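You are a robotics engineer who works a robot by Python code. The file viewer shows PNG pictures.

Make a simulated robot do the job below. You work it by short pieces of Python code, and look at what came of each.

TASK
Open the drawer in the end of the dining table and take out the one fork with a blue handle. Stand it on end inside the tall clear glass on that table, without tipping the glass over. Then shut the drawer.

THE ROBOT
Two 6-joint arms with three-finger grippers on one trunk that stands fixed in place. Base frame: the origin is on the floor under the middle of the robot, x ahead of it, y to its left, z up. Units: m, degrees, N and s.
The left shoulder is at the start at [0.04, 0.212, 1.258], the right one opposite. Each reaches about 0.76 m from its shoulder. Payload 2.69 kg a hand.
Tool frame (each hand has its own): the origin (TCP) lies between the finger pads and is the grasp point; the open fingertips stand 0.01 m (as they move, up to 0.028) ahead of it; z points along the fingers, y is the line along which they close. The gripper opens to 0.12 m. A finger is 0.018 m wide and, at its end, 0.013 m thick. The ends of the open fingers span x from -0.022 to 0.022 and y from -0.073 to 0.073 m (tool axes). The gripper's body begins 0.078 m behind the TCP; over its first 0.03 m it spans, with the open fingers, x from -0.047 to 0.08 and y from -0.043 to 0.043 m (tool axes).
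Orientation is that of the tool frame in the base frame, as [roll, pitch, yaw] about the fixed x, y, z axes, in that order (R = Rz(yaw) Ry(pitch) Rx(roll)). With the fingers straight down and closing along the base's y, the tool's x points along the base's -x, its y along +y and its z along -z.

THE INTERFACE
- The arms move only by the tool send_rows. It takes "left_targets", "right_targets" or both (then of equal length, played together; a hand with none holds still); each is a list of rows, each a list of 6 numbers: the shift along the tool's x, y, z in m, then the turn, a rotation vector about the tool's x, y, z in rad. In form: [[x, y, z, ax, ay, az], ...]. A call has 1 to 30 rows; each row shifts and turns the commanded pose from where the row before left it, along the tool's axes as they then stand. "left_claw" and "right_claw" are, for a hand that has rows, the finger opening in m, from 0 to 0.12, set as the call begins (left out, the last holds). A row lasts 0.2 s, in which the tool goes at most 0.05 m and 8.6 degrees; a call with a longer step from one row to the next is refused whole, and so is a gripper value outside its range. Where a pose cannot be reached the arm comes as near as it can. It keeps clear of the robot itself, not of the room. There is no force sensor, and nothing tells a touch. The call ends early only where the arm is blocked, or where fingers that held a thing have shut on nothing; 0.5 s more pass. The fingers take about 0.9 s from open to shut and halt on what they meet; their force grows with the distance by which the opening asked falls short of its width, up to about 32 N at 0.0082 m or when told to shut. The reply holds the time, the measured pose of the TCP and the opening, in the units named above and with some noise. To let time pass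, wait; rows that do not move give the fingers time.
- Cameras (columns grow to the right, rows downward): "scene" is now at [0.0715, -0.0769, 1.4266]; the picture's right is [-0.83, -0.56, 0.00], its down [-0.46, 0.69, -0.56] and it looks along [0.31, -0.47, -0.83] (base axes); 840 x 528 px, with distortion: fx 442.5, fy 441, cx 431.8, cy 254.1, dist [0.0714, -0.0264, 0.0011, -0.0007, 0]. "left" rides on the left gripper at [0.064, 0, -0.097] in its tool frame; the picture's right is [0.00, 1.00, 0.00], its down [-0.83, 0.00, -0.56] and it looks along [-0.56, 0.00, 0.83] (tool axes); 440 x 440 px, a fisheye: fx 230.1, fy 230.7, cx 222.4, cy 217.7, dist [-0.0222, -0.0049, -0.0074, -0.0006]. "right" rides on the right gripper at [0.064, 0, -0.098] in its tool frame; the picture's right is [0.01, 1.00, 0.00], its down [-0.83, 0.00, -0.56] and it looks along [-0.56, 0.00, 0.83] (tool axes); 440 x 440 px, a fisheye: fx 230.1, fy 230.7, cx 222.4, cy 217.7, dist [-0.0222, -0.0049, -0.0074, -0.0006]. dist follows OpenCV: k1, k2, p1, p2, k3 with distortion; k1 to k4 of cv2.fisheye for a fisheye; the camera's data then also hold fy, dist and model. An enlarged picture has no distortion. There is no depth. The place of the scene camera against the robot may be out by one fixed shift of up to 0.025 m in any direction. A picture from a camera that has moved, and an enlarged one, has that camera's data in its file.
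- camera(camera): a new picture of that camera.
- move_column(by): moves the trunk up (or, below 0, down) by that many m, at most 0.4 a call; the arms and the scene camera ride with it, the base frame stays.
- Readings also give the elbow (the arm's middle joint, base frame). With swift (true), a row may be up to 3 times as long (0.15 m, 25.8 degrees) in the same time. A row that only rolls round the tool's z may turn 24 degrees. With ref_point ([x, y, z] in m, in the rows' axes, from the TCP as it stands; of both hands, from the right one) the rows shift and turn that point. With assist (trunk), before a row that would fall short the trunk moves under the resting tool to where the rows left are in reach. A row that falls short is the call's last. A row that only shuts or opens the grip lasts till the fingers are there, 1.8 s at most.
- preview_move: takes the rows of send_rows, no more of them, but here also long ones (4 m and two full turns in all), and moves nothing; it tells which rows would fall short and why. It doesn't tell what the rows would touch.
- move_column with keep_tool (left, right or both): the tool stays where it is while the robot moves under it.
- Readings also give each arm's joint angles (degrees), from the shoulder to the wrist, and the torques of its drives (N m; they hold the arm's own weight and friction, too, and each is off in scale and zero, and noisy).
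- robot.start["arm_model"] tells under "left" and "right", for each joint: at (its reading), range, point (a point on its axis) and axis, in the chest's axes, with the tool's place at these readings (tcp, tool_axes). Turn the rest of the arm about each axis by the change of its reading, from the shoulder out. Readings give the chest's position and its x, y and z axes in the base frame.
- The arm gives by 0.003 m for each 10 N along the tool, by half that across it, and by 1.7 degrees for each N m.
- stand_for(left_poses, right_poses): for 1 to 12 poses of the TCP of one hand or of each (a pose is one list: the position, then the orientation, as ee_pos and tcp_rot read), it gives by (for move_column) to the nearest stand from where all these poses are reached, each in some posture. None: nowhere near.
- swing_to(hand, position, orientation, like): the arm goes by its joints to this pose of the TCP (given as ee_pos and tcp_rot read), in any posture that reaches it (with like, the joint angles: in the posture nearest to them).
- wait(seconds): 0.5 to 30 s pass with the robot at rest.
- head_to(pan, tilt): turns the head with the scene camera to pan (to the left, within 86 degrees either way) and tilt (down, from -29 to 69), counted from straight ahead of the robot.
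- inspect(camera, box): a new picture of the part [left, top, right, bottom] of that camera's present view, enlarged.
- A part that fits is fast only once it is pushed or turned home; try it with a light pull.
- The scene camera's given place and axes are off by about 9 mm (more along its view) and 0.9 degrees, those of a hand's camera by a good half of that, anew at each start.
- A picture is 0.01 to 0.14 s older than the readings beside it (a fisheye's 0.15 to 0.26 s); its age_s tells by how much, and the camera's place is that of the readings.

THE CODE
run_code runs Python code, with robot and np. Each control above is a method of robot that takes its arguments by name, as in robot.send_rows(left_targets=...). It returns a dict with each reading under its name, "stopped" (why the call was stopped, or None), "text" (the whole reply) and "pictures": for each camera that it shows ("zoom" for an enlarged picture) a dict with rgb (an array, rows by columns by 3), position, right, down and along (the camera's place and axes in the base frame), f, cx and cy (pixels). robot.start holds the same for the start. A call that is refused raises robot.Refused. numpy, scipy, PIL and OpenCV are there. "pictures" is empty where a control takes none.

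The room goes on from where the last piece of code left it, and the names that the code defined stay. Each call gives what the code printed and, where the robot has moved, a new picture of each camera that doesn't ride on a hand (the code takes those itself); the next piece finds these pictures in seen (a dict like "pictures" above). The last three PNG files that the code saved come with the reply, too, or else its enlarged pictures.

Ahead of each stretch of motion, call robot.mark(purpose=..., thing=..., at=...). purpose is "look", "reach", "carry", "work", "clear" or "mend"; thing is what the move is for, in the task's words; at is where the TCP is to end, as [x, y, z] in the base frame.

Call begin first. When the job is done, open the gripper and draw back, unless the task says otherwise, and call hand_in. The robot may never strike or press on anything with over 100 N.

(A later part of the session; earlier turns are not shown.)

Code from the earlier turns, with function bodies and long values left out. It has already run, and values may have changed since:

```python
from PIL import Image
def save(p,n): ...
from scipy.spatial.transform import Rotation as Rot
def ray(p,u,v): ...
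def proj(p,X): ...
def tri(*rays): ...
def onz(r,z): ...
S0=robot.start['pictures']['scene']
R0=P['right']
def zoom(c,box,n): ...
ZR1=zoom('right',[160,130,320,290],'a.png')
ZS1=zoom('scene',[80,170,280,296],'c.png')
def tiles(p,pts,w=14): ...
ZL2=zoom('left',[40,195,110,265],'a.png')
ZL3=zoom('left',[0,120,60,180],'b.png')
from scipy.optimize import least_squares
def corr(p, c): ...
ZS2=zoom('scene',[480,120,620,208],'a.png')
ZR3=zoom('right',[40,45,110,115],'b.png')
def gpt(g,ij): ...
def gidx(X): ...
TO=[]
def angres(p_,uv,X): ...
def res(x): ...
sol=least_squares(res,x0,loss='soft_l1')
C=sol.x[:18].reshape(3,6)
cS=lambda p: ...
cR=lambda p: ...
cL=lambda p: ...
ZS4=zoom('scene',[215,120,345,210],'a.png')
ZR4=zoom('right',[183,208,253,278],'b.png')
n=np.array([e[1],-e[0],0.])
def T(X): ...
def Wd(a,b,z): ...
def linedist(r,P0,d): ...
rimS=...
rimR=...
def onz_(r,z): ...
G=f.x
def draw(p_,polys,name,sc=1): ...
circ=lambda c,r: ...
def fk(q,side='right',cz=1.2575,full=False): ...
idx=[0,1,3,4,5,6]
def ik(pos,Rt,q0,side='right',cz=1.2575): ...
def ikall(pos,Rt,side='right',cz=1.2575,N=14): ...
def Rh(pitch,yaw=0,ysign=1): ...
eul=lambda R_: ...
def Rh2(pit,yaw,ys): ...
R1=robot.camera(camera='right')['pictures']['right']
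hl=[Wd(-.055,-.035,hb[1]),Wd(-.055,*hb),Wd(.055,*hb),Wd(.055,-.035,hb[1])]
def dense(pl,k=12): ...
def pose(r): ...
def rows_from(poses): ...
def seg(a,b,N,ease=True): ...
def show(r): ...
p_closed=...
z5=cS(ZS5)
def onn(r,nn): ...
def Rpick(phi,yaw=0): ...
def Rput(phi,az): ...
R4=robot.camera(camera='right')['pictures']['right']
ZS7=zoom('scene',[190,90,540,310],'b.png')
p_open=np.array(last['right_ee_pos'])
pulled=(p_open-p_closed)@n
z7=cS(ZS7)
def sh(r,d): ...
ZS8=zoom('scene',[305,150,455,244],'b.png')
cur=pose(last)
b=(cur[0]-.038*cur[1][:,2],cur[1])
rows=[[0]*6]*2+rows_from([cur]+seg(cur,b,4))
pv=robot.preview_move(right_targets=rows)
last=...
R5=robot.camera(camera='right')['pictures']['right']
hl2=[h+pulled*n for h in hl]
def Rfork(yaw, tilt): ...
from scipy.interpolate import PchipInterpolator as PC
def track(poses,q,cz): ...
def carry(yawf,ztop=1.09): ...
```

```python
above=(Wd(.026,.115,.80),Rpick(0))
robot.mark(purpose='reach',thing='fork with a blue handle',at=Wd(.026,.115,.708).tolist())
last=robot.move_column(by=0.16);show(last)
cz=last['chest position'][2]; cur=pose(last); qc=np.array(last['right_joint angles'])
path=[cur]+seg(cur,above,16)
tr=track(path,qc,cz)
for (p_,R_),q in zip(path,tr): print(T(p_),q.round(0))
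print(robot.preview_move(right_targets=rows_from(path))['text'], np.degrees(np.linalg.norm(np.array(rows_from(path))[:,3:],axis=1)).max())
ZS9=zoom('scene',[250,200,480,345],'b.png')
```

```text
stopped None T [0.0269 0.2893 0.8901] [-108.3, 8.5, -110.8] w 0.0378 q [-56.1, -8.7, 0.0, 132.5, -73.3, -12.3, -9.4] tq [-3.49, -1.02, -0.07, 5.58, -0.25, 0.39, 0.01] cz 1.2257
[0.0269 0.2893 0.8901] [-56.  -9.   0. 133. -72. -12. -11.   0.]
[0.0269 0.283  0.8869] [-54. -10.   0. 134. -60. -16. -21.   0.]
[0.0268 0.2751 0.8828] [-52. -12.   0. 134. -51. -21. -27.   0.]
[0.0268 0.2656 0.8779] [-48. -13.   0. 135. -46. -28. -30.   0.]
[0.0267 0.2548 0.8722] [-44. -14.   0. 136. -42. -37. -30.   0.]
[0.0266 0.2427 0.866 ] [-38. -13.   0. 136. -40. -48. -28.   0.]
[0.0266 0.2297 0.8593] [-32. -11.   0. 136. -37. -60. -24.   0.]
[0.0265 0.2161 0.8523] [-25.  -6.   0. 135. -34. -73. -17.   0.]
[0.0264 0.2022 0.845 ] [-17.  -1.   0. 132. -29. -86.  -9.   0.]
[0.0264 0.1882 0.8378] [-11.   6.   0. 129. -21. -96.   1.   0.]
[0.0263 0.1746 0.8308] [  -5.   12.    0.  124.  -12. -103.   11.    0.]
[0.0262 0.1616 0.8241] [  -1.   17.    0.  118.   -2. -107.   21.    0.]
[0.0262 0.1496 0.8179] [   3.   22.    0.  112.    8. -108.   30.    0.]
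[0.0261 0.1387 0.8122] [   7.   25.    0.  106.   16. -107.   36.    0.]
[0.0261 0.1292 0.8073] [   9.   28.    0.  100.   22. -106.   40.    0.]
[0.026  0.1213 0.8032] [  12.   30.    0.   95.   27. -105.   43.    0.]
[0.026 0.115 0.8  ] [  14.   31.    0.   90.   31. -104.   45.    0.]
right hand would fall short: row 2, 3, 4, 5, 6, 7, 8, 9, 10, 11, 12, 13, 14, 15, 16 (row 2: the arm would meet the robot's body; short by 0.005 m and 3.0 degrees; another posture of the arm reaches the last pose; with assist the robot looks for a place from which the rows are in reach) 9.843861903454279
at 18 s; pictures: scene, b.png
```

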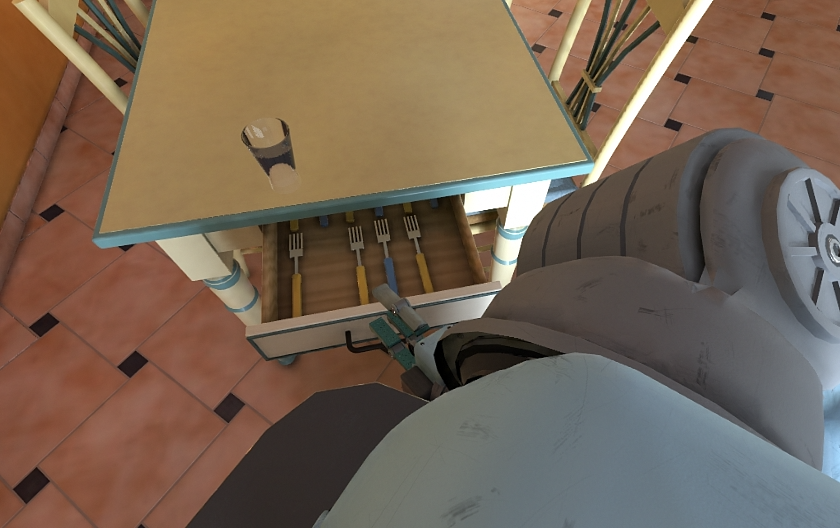

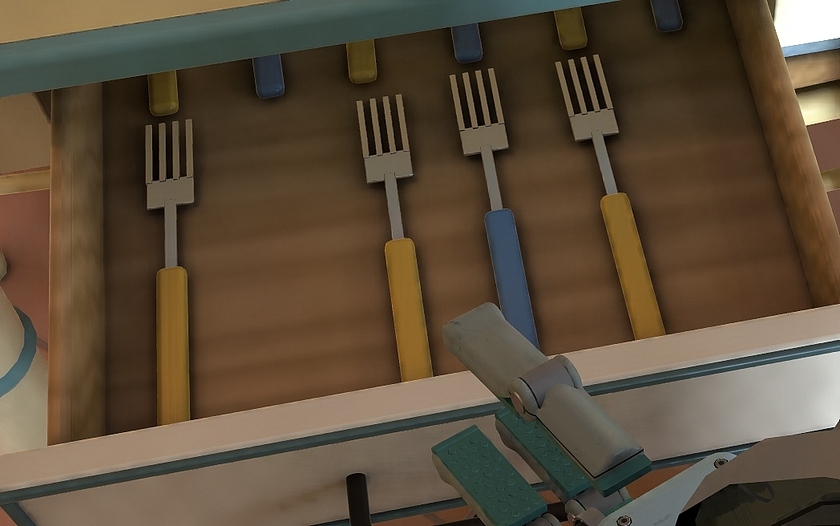

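```python
above=(Wd(.026,.115,.81),Rpick(0))
qa,er=ik(*above,[14,31,0,90,31,-104,45.],cz=cz); qc2,_=ik(*cur,qc,cz=cz)
N=20;t=np.arange(1,N+1)/N;t=0.6*t+0.4*(0.5-0.5*np.cos(np.pi*t))
path=[cur]+[fk(qc2+(qa-qc2)*s,cz=cz) for s in t]
path=[(p_,Rot.from_matrix(R_).as_matrix()) for p_,R_ in path]
for p_,R_ in path: print(T(p_),R_[:,2].round(2))
rw=np.array(rows_from(path))
print(robot.preview_move(right_targets=rw.tolist())['text'], np.degrees(np.linalg.norm(rw[:,3:],axis=1)).max(),np.linalg.norm(rw[:,:3],axis=1).max())
```

```text
[0.0269 0.2893 0.8901] [ 0.9  -0.29 -0.31]
[0.0285 0.2796 0.882 ] [ 0.89 -0.32 -0.32]
[0.0301 0.2687 0.8721] [ 0.88 -0.34 -0.34]
[0.0316 0.2567 0.8604] [ 0.86 -0.37 -0.37]
[0.0328 0.2438 0.8471] [ 0.83 -0.39 -0.4 ]
[0.0336 0.2303 0.8325] [ 0.8  -0.4  -0.44]
[0.034  0.2166 0.8171] [ 0.76 -0.42 -0.49]
[0.0338 0.2029 0.8017] [ 0.72 -0.42 -0.55]
[0.0332 0.1895 0.7869] [ 0.67 -0.42 -0.61]
[0.0322 0.1769 0.7737] [ 0.62 -0.41 -0.67]
[0.0311 0.1652 0.7629] [ 0.56 -0.39 -0.73]
[0.0298 0.1547 0.7551] [ 0.49 -0.37 -0.79]
[0.0285 0.1455 0.7506] [ 0.43 -0.34 -0.84]
[0.0274 0.1377 0.7498] [ 0.36 -0.3  -0.88]
[0.0265 0.1313 0.7523] [ 0.3  -0.26 -0.92]
[0.0258 0.1262 0.758 ] [ 0.23 -0.21 -0.95]
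[0.0253 0.1222 0.7662] [ 0.17 -0.17 -0.97]
[0.0251 0.1193 0.7762] [ 0.12 -0.12 -0.99]
[0.0252 0.1173 0.7873] [ 0.07 -0.08 -0.99]
[0.0255 0.1159 0.7988] [ 0.03 -0.04 -1.  ]
[0.026 0.115 0.81 ] [-0.  0. -1.]
every row is in reach 7.751427554274674 0.02065913114977904
at 18 s; pictures: scene
```

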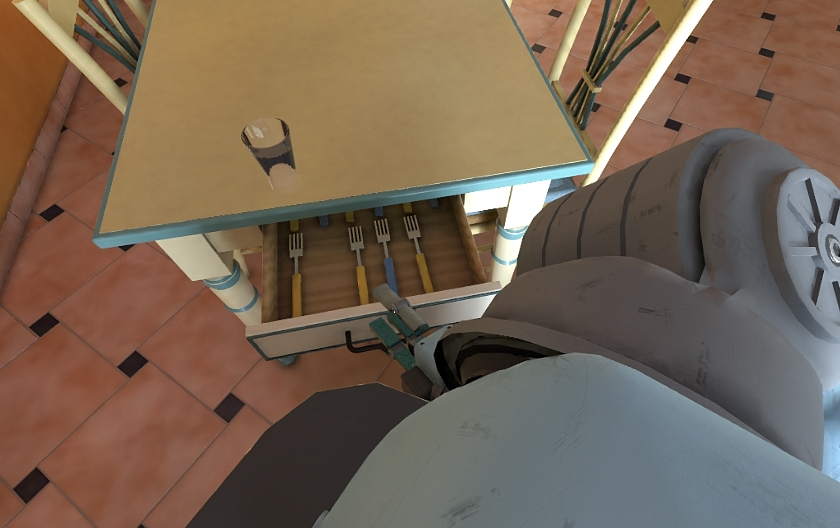

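```python
zs=PC([0,4,8,12,16,20],[cur[0][2],.858,.838,.826,.814,.80])(np.arange(21))
path2=[(np.array([p_[0],p_[1],z_]),R_) for (p_,R_),z_ in zip(path,zs)]
rw=np.array(rows_from(path2)); pv=robot.preview_move(right_targets=rw.tolist())['text'];print(pv)
if pv.startswith('every row'):
    last=robot.send_rows(right_targets=rw.tolist(),right_claw=0.038);show(last)
    R6=robot.camera(camera='right')['pictures']['right']
    draw(cR(R6),[dense([Wd(.0255,-.04,.681),Wd(.026,.16,.681)]),[Wd(.026,.057,.681)],[Wd(.026,.115,.681)]],'a.png',2)
    ZR6=zoom('right',[130,60,320,250],'b.png')
```

```text
every row is in reach
stopped None T [0.0262 0.1159 0.8009] [-179.8, 0.1, 135.2] w 0.0378 q [13.5, 30.7, 0.0, 90.2, 30.6, -103.9, 44.8] tq [7.99, 6.43, 0.05, 3.91, 0.06, -0.13, 0.05] cz 1.2256
at 22 s; pictures: scene, a.png, b.png
```

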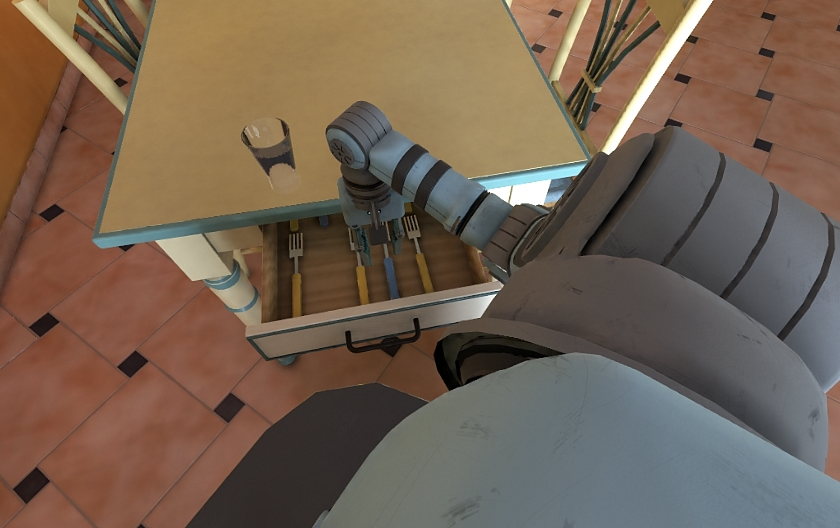

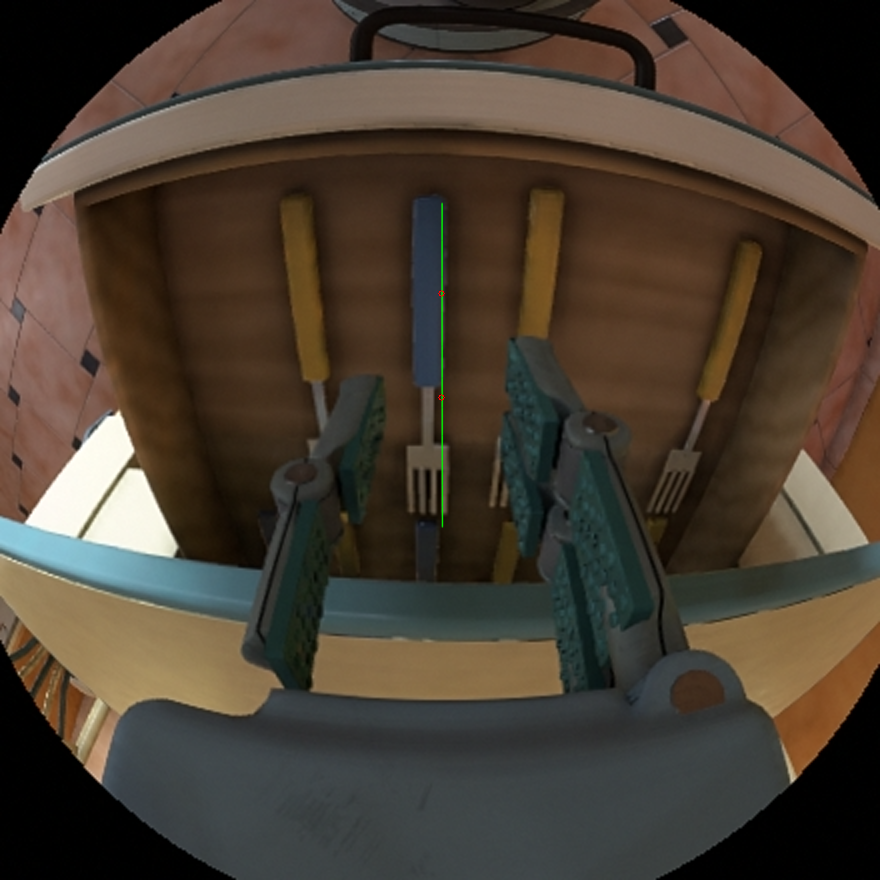

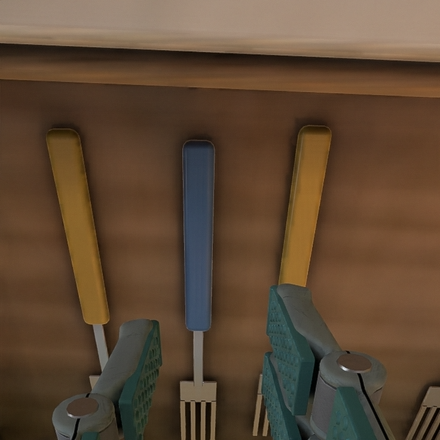

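```python
def zoom2(c,box,nm,sc=2):
    p_=robot.inspect(camera=c,box=box)['pictures']['zoom']
    im=np.clip((p_['rgb']/255.)**0.7*255,0,255).astype(np.uint8)
    Image.fromarray(im).resize((im.shape[1]*sc,im.shape[0]*sc),Image.LANCZOS).save(nm); return p_
ZR7=zoom2('right',[130,80,300,250],'a.png')
ZR8=zoom2('right',[270,110,420,260],'b.png')
ZR9=zoom2('right',[160,160,290,290],'c.png')
l6=last
for z in (ZR7,ZR8,ZR9,R6): print(z['position'],z['along'],z['right'],z['f'],z['cx'],z['cy'])
```

```text
[ 0.32   -0.3305  0.9001] [ 0.3954 -0.3925 -0.8304] [ 0.7     0.7142 -0.0044] 484.0 241.5 363.2
[ 0.32   -0.3305  0.9001] [ 0.3954 -0.3925 -0.8304] [ 0.7     0.7142 -0.0044] 366.0 -77.6 312.2
[ 0.32   -0.3305  0.9001] [ 0.3954 -0.3925 -0.8304] [ 0.7     0.7142 -0.0044] 728.8 210.5 193.9
[ 0.32   -0.3305  0.9001] [ 0.3954 -0.3925 -0.8304] [ 0.7     0.7142 -0.0044] 230.1 222.4 217.7
at 22 s; pictures: a.png, b.png, c.png
```

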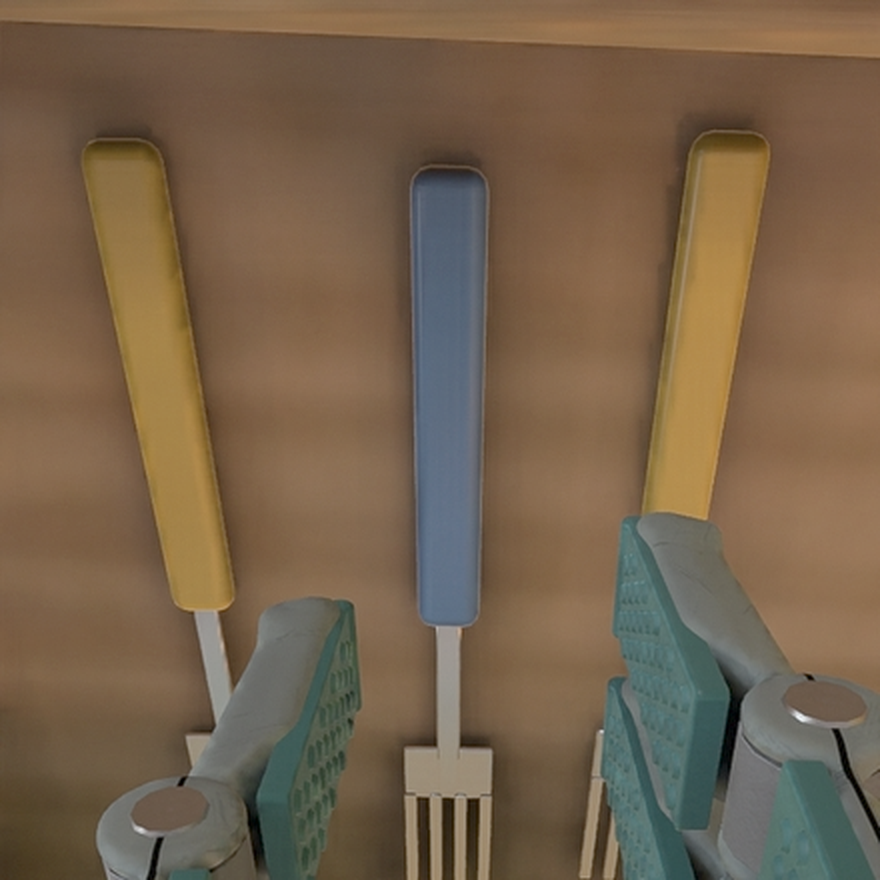

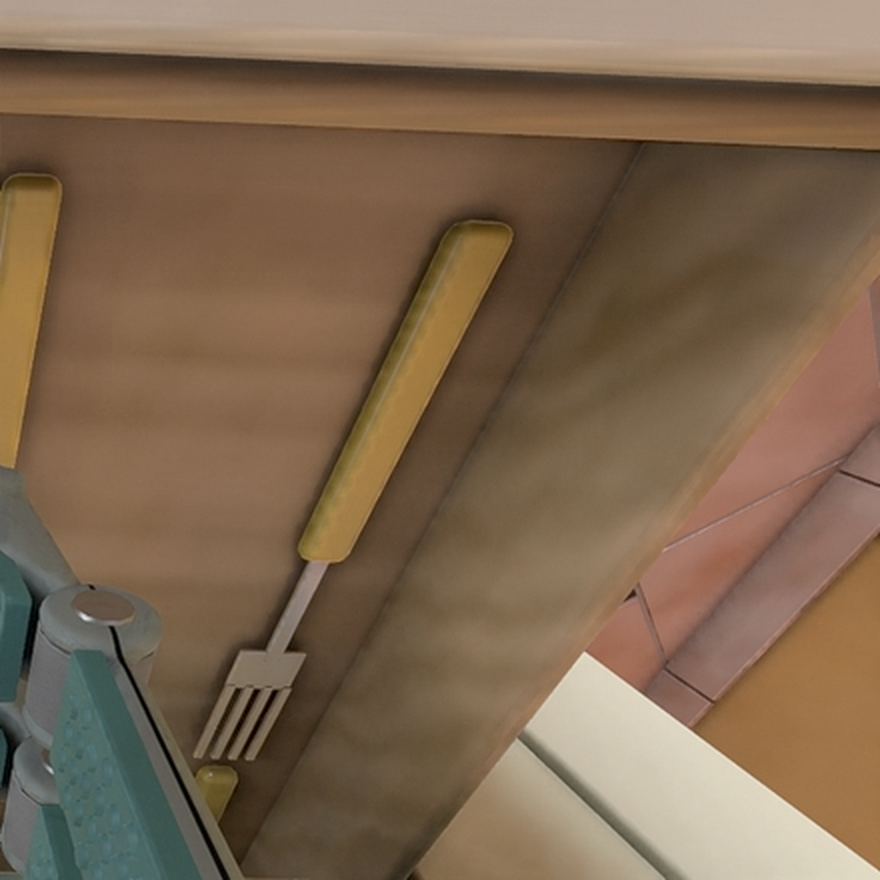

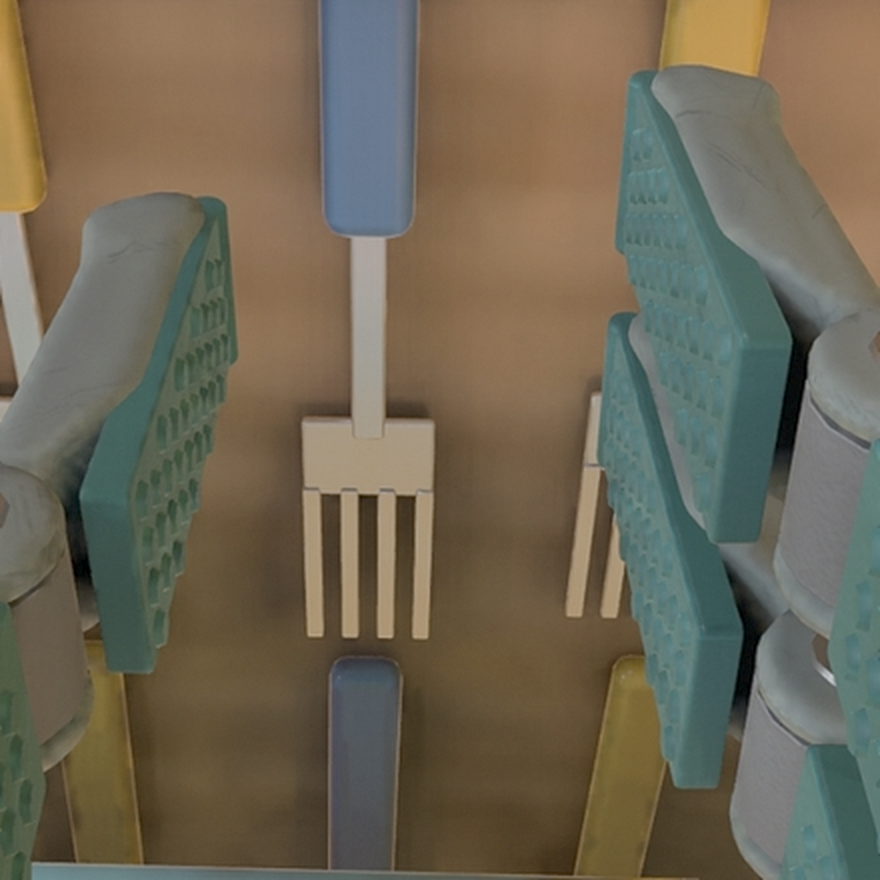

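```python
h=lambda u,v:((u+.5)/2-.5,(v+.5)/2-.5)
S6=robot.camera(camera='scene')['pictures']['scene']
# views: (camera index, view id)
PT2={'A':[(0,0,ZS1,(143,308)),(1,1,ZR1,(367,381)),(2,2,ZL2,(196,230))],
'B':[(0,0,ZS2,(616,309.3)),(1,1,ZR3,(294,315))],
'D':[(0,0,ZS1,(787,330)),(2,2,ZL3,(318,318))],
'3hl':[(0,3,ZS8,(353,198)),(0,4,ZS9,(463,153)),(1,5,ZR9,h(434,422))],
'3hr':[(0,3,ZS8,(435,186)),(0,4,ZS9,(508,147)),(1,5,ZR9,h(302,421))],
'3tl':[(0,3,ZS8,(334,67)),(0,4,ZS9,(453,75)),(1,5,ZR9,h(420,638))],
'3tr':[(0,3,ZS8,(405,56)),(0,4,ZS9,(491,69)),(1,5,ZR9,h(315,637))],
'3j':[(0,3,ZS8,(413,290)),(0,4,ZS9,(497,209)),(1,5,ZR9,h(368,237))],
'1hl':[(0,4,ZS9,(147,207)),(1,5,ZR8,h(306,655)),(0,3,ZS7,(172,264))],
'1hr':[(0,4,ZS9,(194,202)),(1,5,ZR8,h(240,651)),(0,3,ZS7,(210,260))],
'1tl':[(0,4,ZS9,(148,125)),(1,5,ZR8,h(250,759)),(0,3,ZS7,(176,206))],
'1tr':[(0,4,ZS9,(189,120)),(1,5,ZR8,h(198,757)),(0,3,ZS7,(207.5,202))],
'4j':[(0,4,ZS9,(612,194)),(1,5,ZR7,h(206,611)),(0,3,ZS8,(624,264))],
'2tr':[(0,4,ZS9,(398,95)),(1,5,ZR9,h(574,616)),(0,3,ZS8,(236,99))]}
TO2=[(ci,ci,p_,u,ij) for ci,p_,u,ij in TO]
def addtiles(ci,vi,p_,pts,w):
    for u in tiles(p_,pts,w): TO2.append((ci,vi,p_,u,gidx(onz(ray(corr(p_,C[ci]),*u),0))))
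addtiles(0,6,S6,[(51,213),(44,325),(133,364),(229,408),(540,50),(558,15),(654,69),(652,97)],22)
addtiles(1,7,R1,np.array([(744,280),(646,315),(790,604),(778,709),(608,17)])/2,12)
addtiles(1,8,R4,np.array([(818,153),(692,217),(742,386),(644,395),(668,520),(762,547),(759,668)])/2,14)
nm2=list(PT2);NV=9
def unpack(x): return x[:18].reshape(3,6),x[18:22],x[22:22+6*NV].reshape(NV,6),x[22+6*NV:].reshape(-1,3)
# pre-compute rays in camera axes
def local(p_,u):
    Mx=np.c_[p_['right'],p_['down'],p_['along']];U,_,Vt=np.linalg.svd(Mx);Mx=U@Vt
    return np.array(p_['position']),Mx,Mx.T@ray(p_,*u)[1]
OB=[(ci,vi,*local(p_,u),('g',ij)) for ci,vi,p_,u,ij in TO2]+[(ci,vi,*local(p_,u),('p',k)) for k,nm in enumerate(nm2) for ci,vi,p_,u in PT2[nm]]
def res2(x):
    Cc,g,V,X=unpack(x);r=[]
    for ci,vi,o,Mx,dl,(ty,k) in OB:
        c=Cc[ci]+V[vi]; P_=gpt(g,k) if ty=='g' else X[k]
        ee=P_-o-Mx@c[:3];ee/=np.linalg.norm(ee); d=dl+np.cross(c[3:],dl);d/=np.linalg.norm(d)
        r+=list((ee-Mx@d)/(0.0015 if ty=='g' else 0.001))
    r.append((X[0,2]-X[1,2])/0.0005)
    for a_,b_ in (('3hl','1hl'),('3hr','1hr'),('3tl','1tl'),('3tr','1tr'),('3j','4j')): r.append((X[nm2.index(a_),2]-X[nm2.index(b_),2])/0.0007)
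    r+=list(Cc[0]/np.array([.012,.012,.015,.01,.01,.01]))
    for i in (1,2): r+=list(Cc[i]/np.array([.003,.003,.004,.006,.006,.006]))
    r+=list((V/np.array([.0008]*3+[.0025]*3)).ravel())
    for vi in (0,3,4,6): r+=list(V[vi,3:]/0.0004)
    return np.array(r)
x0=np.r_[C.ravel(),sol.x[18:22],np.zeros(6*NV),np.concatenate([tri(*[ray(corr(p_,C[ci]),*u) for ci,_,p_,u in PT2[nm]])[0] for nm in nm2])]
sol2=least_squares(res2,x0,loss='soft_l1',x_scale=0.005);C2,g2,V2,X2=unpack(sol2.x)
print(C2,g2,np.sqrt(np.mean(sol2.fun**2)));print(V2)
cov=np.linalg.inv(sol2.jac.T@sol2.jac);sd=np.sqrt(np.diag(cov));print(unpack(sd)[0])
for nm,X,s_ in zip(nm2,X2,unpack(sd)[3]): print(nm,T(X),s_)
```

```text
[[-0.0002  0.0056  0.0247 -0.0105 -0.0006  0.0051]
 [ 0.0042 -0.0045 -0.0002  0.0031  0.0002  0.0004]
 [ 0.0007 -0.0031 -0.0078  0.0019 -0.0028  0.0029]] [ 0.7824 -0.0511  0.1918  0.3585] 2.215541180551654
[[-0.0007 -0.0005  0.      0.0001 -0.0001 -0.0003]
 [-0.0001 -0.0004 -0.      0.0012 -0.0022  0.0024]
 [ 0.0001 -0.0002 -0.0001  0.0003 -0.0004  0.0005]
 [ 0.0003  0.0004  0.0002 -0.0001  0.0001  0.    ]
 [ 0.0001 -0.0001 -0.      0.      0.      0.    ]
 [ 0.0004  0.0003 -0.0001 -0.0014  0.0014 -0.0138]
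 [ 0.0002  0.0002 -0.0001 -0.0001  0.      0.0002]
 [ 0.0001  0.0002 -0.0001 -0.0017  0.0019  0.0036]
 [-0.0002 -0.0003  0.0002  0.0032 -0.0011 -0.0015]]
[[0.0031 0.0023 0.0039 0.0013 0.0023 0.0027]
 [0.0024 0.0019 0.0032 0.0026 0.0027 0.0028]
 [0.0023 0.0025 0.0036 0.0027 0.0031 0.0034]]
A [-0.4063  0.0044  0.7966] [0.0023 0.0022 0.0024]
B [0.4109 0.0074 0.7965] [0.0027 0.0032 0.0024]
D [-0.1919 -0.0323  0.6682] [0.0027 0.0027 0.0032]
3hl [0.017  0.0305 0.683 ] [0.0028 0.0021 0.0035]
3hr [0.0408 0.0298 0.6823] [0.0028 0.0022 0.0035]
3tl [ 0.0186 -0.0244  0.6809] [0.003  0.0023 0.0036]
3tr [ 0.0398 -0.0241  0.6815] [0.0029 0.0024 0.0036]
3j [0.0288 0.0683 0.6838] [0.0027 0.0021 0.0037]
1hl [-0.1468  0.029   0.683 ] [0.0031 0.0018 0.0034]
1hr [-0.1231  0.0298  0.6823] [0.0032 0.0018 0.0035]
1tl [-0.145  -0.0246  0.6809] [0.0034 0.0019 0.0035]
1tr [-0.1235 -0.0235  0.6815] [0.0034 0.0019 0.0036]
4j [0.0886 0.0712 0.6838] [0.0026 0.0023 0.0037]
2tr [-0.0119 -0.0162  0.6823] [0.0047 0.0035 0.0061]
at 22 s; pictures: none, as the robot has not moved
```

```python
rs=np.linalg.norm(sol2.fun[:3*len(OB)].reshape(-1,3),axis=1)
for o_,r_ in zip(OB,rs):
    if r_>1.5: print(o_[0],o_[1],o_[-1],round(r_,1))
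OB=[o_ for o_,r_ in zip(OB,rs) if r_<5]
sol2=least_squares(res2,sol2.x,loss='soft_l1',x_scale=0.005);C2,g2,V2,X2=unpack(sol2.x)
print(C2,g2,np.sqrt(np.mean(sol2.fun**2)));print(V2)
for nm,X in zip(nm2,X2): print(nm,T(X))
print(l6['right_tcp_rot'],l6['right_ee_pos'])
pp,RR=pose(l6);print(RR.T@(R6['position']-pp),RR.T@R6['right'],RR.T@R6['along'])
pp,RR=pose(robot.start);print(RR.T@(R0['position']-pp),RR.T@R0['right'],RR.T@R0['along'])
for z in (S0,ZS7,ZS8,ZS9,S6): print(z['position'],z['right'],z['along'])
```

```text
0 6 ('g', array([-1., -6.])) 4.5
0 6 ('g', array([-3., -6.])) 27.5
0 6 ('g', array([-3., -5.])) 32.8
0 0 ('p', 0) 1.9
0 0 ('p', 2) 2.2
[[-0.0006  0.0057  0.024  -0.0098 -0.0003  0.004 ]
 [ 0.0044 -0.004  -0.0006  0.0036  0.0002  0.0006]
 [ 0.0009 -0.0029 -0.0082  0.0021 -0.003   0.0033]] [ 0.782  -0.0511  0.1913  0.3586] 0.5360261408591982
[[-0.0006 -0.0001  0.     -0.     -0.0001 -0.0001]
 [-0.0001 -0.0004  0.      0.0015 -0.0023  0.0026]
 [ 0.0001 -0.0002 -0.0001  0.0003 -0.0005  0.0005]
 [ 0.0004  0.0004  0.0002 -0.0001  0.0001  0.    ]
 [ 0.     -0.0001 -0.      0.      0.      0.    ]
 [ 0.0004  0.0003 -0.0001 -0.0016  0.0014 -0.0152]
 [ 0.0001 -0.0001 -0.0001  0.0001  0.      0.    ]
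 [ 0.0001  0.0002 -0.0001 -0.0016  0.0019  0.0035]
 [-0.0002 -0.0003  0.0002  0.0032 -0.0011 -0.0015]]
A [-0.4061  0.0047  0.7969]
B [0.4111 0.0075 0.7969]
D [-0.1918 -0.0316  0.6688]
3hl [0.0168 0.0303 0.6834]
3hr [0.0407 0.0295 0.6827]
3tl [ 0.0184 -0.0247  0.6813]
3tr [ 0.0396 -0.0244  0.6819]
3j [0.0287 0.0681 0.6843]
1hl [-0.1471  0.029   0.6834]
1hr [-0.1233  0.0297  0.6827]
1tl [-0.1453 -0.0246  0.6813]
1tr [-0.1238 -0.0235  0.6819]
4j [0.0885 0.071  0.6843]
2tr [-0.0121 -0.0164  0.6828]
[-179.8, 0.1, 135.2] [0.3627, -0.3756, 0.8009]
[ 0.0619  0.0016 -0.0993] [0.0066 1.     0.0009] [-0.5557  0.003   0.8314]
[ 0.0617 -0.0005 -0.0983] [ 0.0052  1.     -0.0027] [-0.5567  0.0051  0.8307]
[ 0.0715 -0.0769  1.4266] [-0.8318 -0.5551  0.0001] [ 0.3109 -0.466  -0.8284]
[ 0.0731 -0.0754  1.2377] [-0.8317 -0.5553  0.002 ] [ 0.3098 -0.467  -0.8282]
[ 0.0731 -0.0754  1.2377] [-0.8317 -0.5553  0.002 ] [ 0.3098 -0.467  -0.8282]
[ 0.0716 -0.0768  1.3961] [-0.8319 -0.5549  0.0003] [ 0.3107 -0.4661 -0.8284]
[ 0.0718 -0.0771  1.396 ] [-0.8319 -0.5549  0.0003] [ 0.3106 -0.466  -0.8285]
at 22 s; pictures: none, as the robot has not moved
```

```python
CAMp=np.array([0.0618,0.0,-0.0988]); CAMR=np.c_[[0.0059,1.0,-0.001],[0,0,0],[-0.5562,0.004,0.831]]; CAMR[:,1]=np.cross(CAMR[:,2],CAMR[:,0])
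def tray(p_,u): return CAMp,CAMR@local(p_,u)[2]
def ony(r,y): o,d=r; return o+d*(y-o[1])/d[1]
for u,y in (((226,200),-.0189),((238,360),-.0189),((630,72),.0189),((616,245),.0189),((609,316),.0189)): print('tip',ony(tray(ZR9,h(*u)),y))
for nm,p_,u,z_ in (('end',ZR7,(450,167),.685),('j',ZR7,(449,626),.685),('head',ZR9,(368,421),.683),('tip',ZR9,(367,637),.6815)):
    print(nm,onz_(tray(p_,h(*u)),.8009-z_))
print('width',onz_(tray(ZR7,h(488,300)),.116)-onz_(tray(ZR7,h(412,300)),.116))
```

```text
tip [-0.0033 -0.0189  0.0318]
tip [-0.022  -0.0189  0.0317]
tip [0.0133 0.0189 0.0242]
tip [-0.0035  0.0189  0.0233]
tip [-0.0116  0.0189  0.0237]
end [ 0.0477 -0.0062  0.1159]
j [-0.0517 -0.0077  0.1159]
head [-0.0904 -0.0086  0.1179]
tip [-0.1452 -0.0097  0.1194]
width [0.0001 0.0157 0.    ]
at 22 s; pictures: none, as the robot has not moved
```

```python
FT=[(local(ZR9,h(*u))[2],np.array(X)) for u,X in (((226,200),(.009,-.0189,.0275)),((238,360),(-.009,-.0189,.0275)),((630,72),(.022,.0189,.0275)),((616,245),(.004,.0189,.0275)),((609,316),(-.004,.0189,.0275)))]
FT+=[(local(R0,h(*u))[2],np.array(X)) for u,X in (((241,407),(.009,-.06,.010)),((254,455),(-.009,-.06,.010)),((660,368),(.022,.06,.010)),((647,421),(.004,.06,.010)),((637,445),(-.004,.06,.010)))]
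def resf(c):
    r=[]
    for dl,X in FT:
        ee=X-CAMp-CAMR@c[:3];ee/=np.linalg.norm(ee);d=dl+np.cross(c[3:],dl);d/=np.linalg.norm(d); r+=list((ee-CAMR@d)/0.006)
    return np.array(r)
sol3=least_squares(lambda x:np.r_[res2(x),resf(x[6:12])],sol2.x,loss='soft_l1',x_scale=0.005);C3,g3,V3,X3=unpack(sol3.x)
print(C3,g3,np.sqrt(np.mean(sol3.fun**2)),resf(C3[1]).round(1));print(V3)
for nm,X in zip(nm2,X3): print(nm,T(X))
cS=lambda p:corr(p,C3[0]);cR=lambda p:corr(p,C3[1])
def tray(p_,u):
    dl=local(p_,u)[2];c=C3[1];return CAMp+CAMR@c[:3],CAMR@(dl+np.cross(c[3:],dl))
for nm,p_,u,z_ in (('end',ZR7,(450,167),.685),('j',ZR7,(449,626),.685),('head',ZR9,(368,421),.683),('tip',ZR9,(367,637),.6815)):
    print(nm,onz_(tray(p_,h(*u)),.8009-z_))
rr=[ray(corr(ZS4,C3[0]+V3[0]),*u) for u in rimS]+[ray(corr(ZR4,C3[1]+V3[1]),*u) for u in rimR]
f=least_squares(lambda x:[np.linalg.norm(onz_(r,x[2])[:2]-x[:2])-x[3] for r in rr],[.589,-.388,.91,.035]);print('rim',f.x,np.abs(f.fun).max(),T(f.x[:3])); G=f.x
```

```text
[[ 0.0053  0.0061  0.0212 -0.009  -0.0004  0.0042]
 [-0.0007 -0.0077 -0.0055  0.0032  0.0016  0.0016]
 [-0.0003 -0.0054 -0.0128  0.0019 -0.0036  0.0029]] [ 0.7784 -0.0541  0.1914  0.3594] 0.576932249142049 [ 0.2 -0.2  0.1  0.4 -0.1  0.2  0.2 -0.   0.1 -0.  -0.2  0.   0.  -0.1  0.   0.3 -0.1  0.1 -0.3 -0.1 -0.3  0.  -0.4  0.2 -0.4 -0.4  0.   0.6  0.9
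 -0.1]
[[-0.0003 -0.0007 -0.      0.0001 -0.0001 -0.0001]
 [ 0.     -0.0002 -0.0001  0.0012 -0.003   0.0019]
 [-0.     -0.0002 -0.0002  0.0003 -0.0005  0.0005]
 [ 0.0003  0.0005  0.0002 -0.0001  0.0001  0.    ]
 [-0.      0.0003 -0.     -0.0001 -0.      0.    ]
 [ 0.0001  0.0017 -0.0001 -0.0052  0.0006 -0.0161]
 [ 0.0001 -0.0002 -0.0001  0.0001  0.      0.    ]
 [ 0.0003  0.0003 -0.     -0.0017  0.0034  0.0035]
 [ 0.0002 -0.0001  0.0002  0.0031  0.0006 -0.0006]]
A [-0.4015  0.0045  0.7977]
B [0.4187 0.0077 0.7976]
D [-0.1866 -0.0309  0.6702]
3hl [0.0221 0.0346 0.6876]
3hr [0.0458 0.0339 0.6869]
3tl [ 0.0236 -0.0202  0.6857]
3tr [ 0.0447 -0.0199  0.6862]
3j [0.0339 0.0724 0.6885]
1hl [-0.1414  0.0332  0.6875]
1hr [-0.1176  0.034   0.6869]
1tl [-0.1395 -0.0202  0.6857]
1tr [-0.1181 -0.0191  0.6862]
4j [0.0934 0.0753 0.6885]
2tr [-0.0068 -0.012   0.687 ]
end [ 0.0578 -0.0064  0.1159]
j [-0.0415 -0.0081  0.1159]
head [-0.0801 -0.0089  0.1179]
tip [-0.1346 -0.01    0.1194]
rim [ 0.5807 -0.3906  0.907   0.036 ] 0.0011288181026839206 [-0.1166 -0.0496  0.907 ]
at 22 s; pictures: none, as the robot has not moved
```

```python
cur=pose(last)
tgt=(cur[0]+cur[1]@np.array([.011,-.0071,.062]),cur[1]@Rot.from_rotvec([0,0,.018]).as_matrix())
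robot.mark(purpose='reach',thing='fork with a blue handle',at=[tgt[0][0],tgt[0][1],.712])
last=robot.send_rows(right_targets=rows_from([cur]+seg(cur,tgt,5)));show(last)
l7=last
R7=robot.camera(camera='right')['pictures']['right']
draw(R7,[],'a.png',2)
ZR10=zoom2('right',[120,80,320,290],'b.png')
ZR11=zoom2('right',[310,120,440,290],'c.png')
print(R7['position'],R7['along'],R7['right'])
```

```text
stopped None T [0.0338 0.1252 0.7398] [-179.7, 0.4, 134.5] w 0.0378 q [9.6, 27.0, 0.0, 82.2, 26.1, -92.6, 42.1] tq [8.3, 5.24, -0.07, 3.67, -0.06, 0.01, -0.02] cz 1.2256
[ 0.306  -0.3283  0.8379] [ 0.3901 -0.4027 -0.828 ] [ 0.712   0.7021 -0.006 ]
at 24 s; pictures: scene, a.png, b.png, c.png
```

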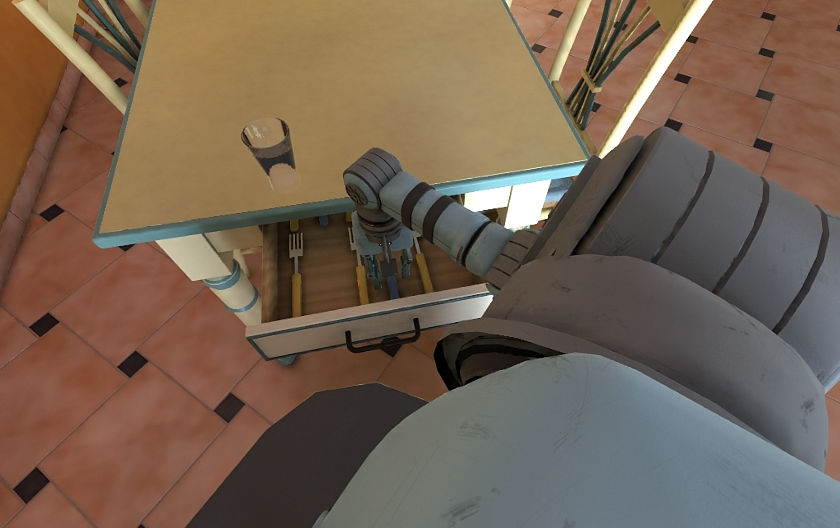

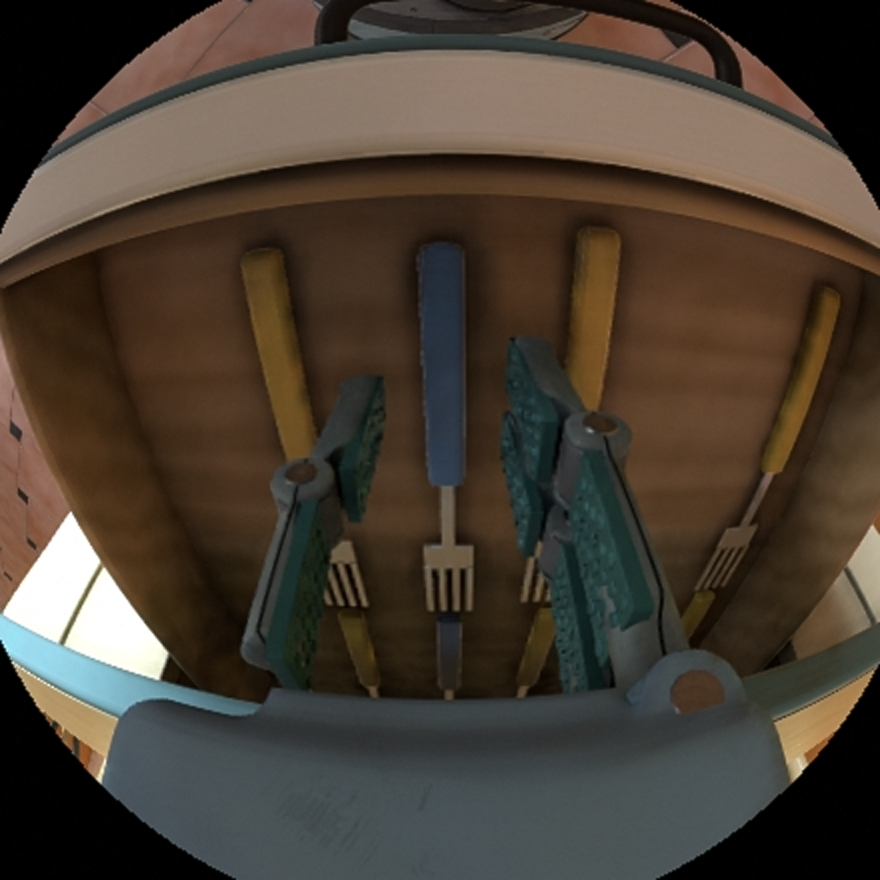

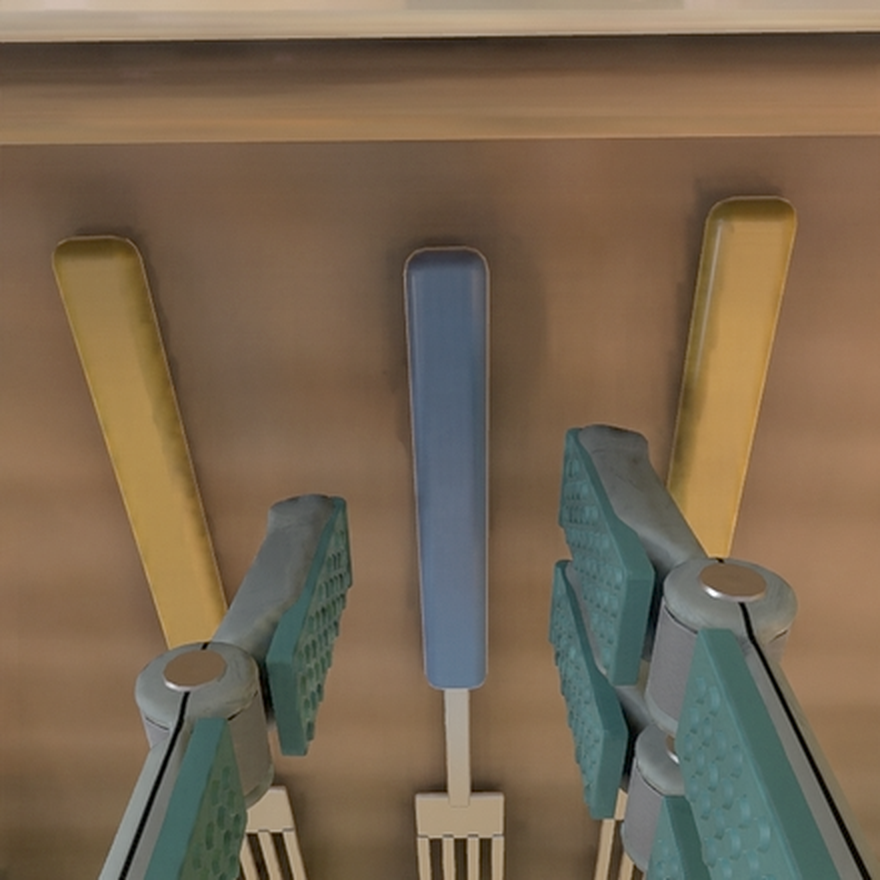

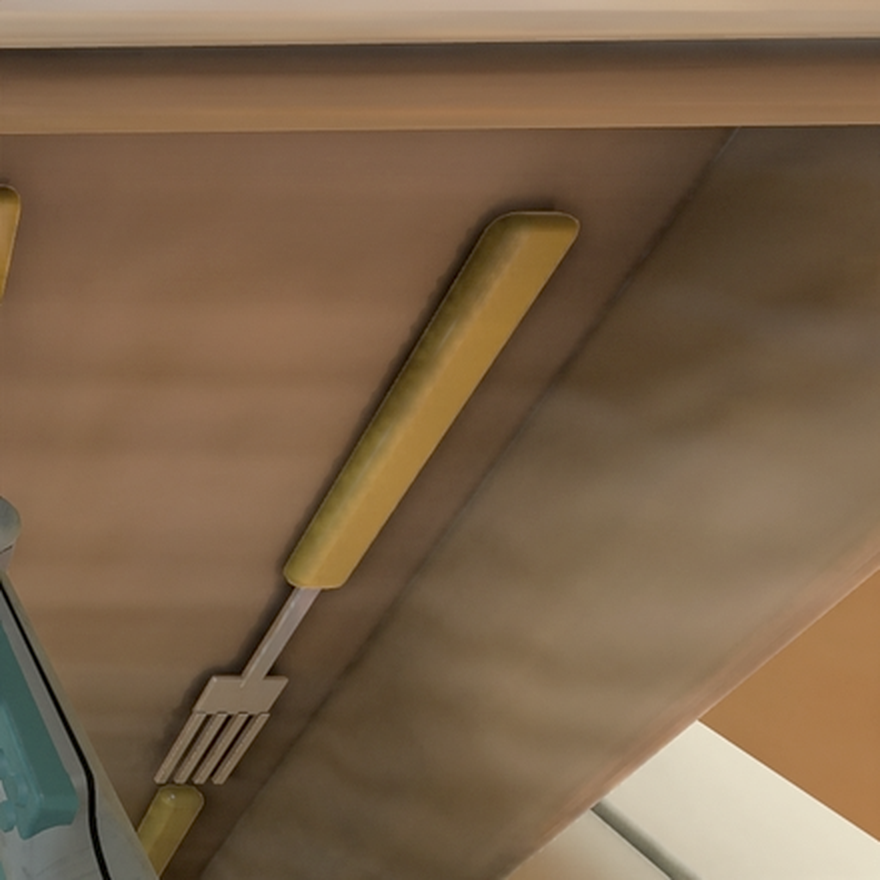

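```python
pairs=[((ZR9,(434,422)),(ZR10,(503,795)),0),((ZR9,(302,421)),(ZR10,(416,796)),0),((ZR8,(306,655)),(ZR11,(288,679)),0),((ZR8,(240,651)),(ZR11,(214,677)),0),
((ZR7,(450,167)),(ZR10,(447,248)),1),((ZR7,(122,140)),(ZR10,(96,237)),1),((ZR7,(731,131)),(ZR10,(753,197)),1),((ZR8,(480,221)),(ZR11,(538,212)),1),
((ZR7,(449,626)),(ZR10,(456,688)),2),((ZR8,(318,562)),(ZR11,(308,588)),2)]
def rs3(x):
    z=x[:3];Rv=Rot.from_rotvec(x[3:6]).as_matrix();t=np.array([x[6],x[7],0.0616]);r=[];Rt=Rot.from_rotvec([x[8],x[9],0]).as_matrix()
    def r1(p_,u): o,d=tray(p_,h(*u));return Rt@o,Rt@d
    def r2(p_,u): o,d=tray(p_,h(*u));return Rv@o+t,Rv@d
    for a,b,k in pairs: r+=list((onz_(r1(*a),z[k])-onz_(r2(*b),z[k]))[:2]/0.0004)
    for rr_ in (r1(ZR8,(642,143)),r1(ZR8,(420,545)),r2(ZR11,(737,128)),r2(ZR11,(450,530))):
        X=onz_(rr_,x[10]); r.append((X[1]-x[11]-x[12]*X[0])/0.0006)
    r+=[x[3]/.004,x[4]/.004,x[8]/.004,x[9]/.004]
    return np.array(r)
f=least_squares(rs3,[.113,.113,.113,0,0,.03,.011,-.007,0,0,.118,.19,0.02],x_scale=.01)
print(f.x,f.fun.round(1));print('z head,end,junction',.8009-f.x[:3],'floor',.8009-f.x[10])
for nm,u in (('end',(447,248)),('j',(456,688)),('head',(459.5,795.5))): print(nm,onz_(tray(ZR10,h(*u)),.7398-.688))
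# handle thickness from the slanted view of the far fork
a=tray(ZR11,h(385,400));b=tray(ZR11,h(462,400));Xa,Xb=onz_(a,.052),onz_(b,.052);print(Xa,Xb,a[1][1]/a[1][2])
print('inner front top edge',onz_(tray(ZR10,h(440,139)),.7398-.757),'front top inner',onz_(tray(ZR10,h(440,36)),.7398-.769))
```

```text
[ 0.1059  0.1115  0.1064  0.0031  0.0037  0.0449  0.0117 -0.0068 -0.002  -0.003   0.1135  0.1906  0.0432] [ 0.5  0.5 -0.4  0.1 -0.5 -0.3 -0.8 -1.1  0.  -0.2 -0.3 -1.   0.4  0.5  0.6 -0.3  0.1  1.2  0.3  0.3  0.7 -0.7 -0.8  0.8  0.8  0.9 -0.5 -0.7]
z head,end,junction [0.695  0.6894 0.6945] floor 0.6874481166697985
end [ 0.0456 -0.0011  0.0518]
j [-0.0548  0.0012  0.0518]
head [-0.0927  0.0025  0.0518]
[0.007 0.16  0.052] [0.0071 0.179  0.052 ] 1.0641332296155785
inner front top edge [ 0.0663 -0.0016 -0.0172] front top inner [ 0.0734 -0.0015 -0.0292]
at 24 s; pictures: none, as the robot has not moved
```

```python
for nm,pa,pb in (('view1',[(ZR9,(434,422)),(ZR9,(302,421))],[(ZR8,(306,655)),(ZR8,(240,651))]),('view2',[(ZR10,(503,795)),(ZR10,(416,796))],[(ZR11,(288,679)),(ZR11,(214,677))])):
    for a,b in zip(pa,pb):
        f_=least_squares(lambda z:np.linalg.norm(onz_(tray(a[0],h(*a[1])),z[0])-onz_(tray(b[0],h(*b[1])),z[0]))-0.1635,[.08]);print(nm,f_.x)
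ZR12=zoom2('right',[150,245,290,330],'a.png')
ZS10=zoom('scene',[330,215,460,305],'b.png')
for q in (l6,l7): print(fk(q['right_joint angles'],cz=q['chest position'][2])[0],q['right_ee_pos'])
```

```text
view1 [0.1135]
view1 [0.1147]
view2 [0.048]
view2 [0.0489]
[ 0.3625 -0.3757  0.8001] [0.3627, -0.3756, 0.8009]
[ 0.3492 -0.3741  0.7387] [0.3507, -0.3744, 0.7398]
at 24 s; pictures: a.png, b.png
```

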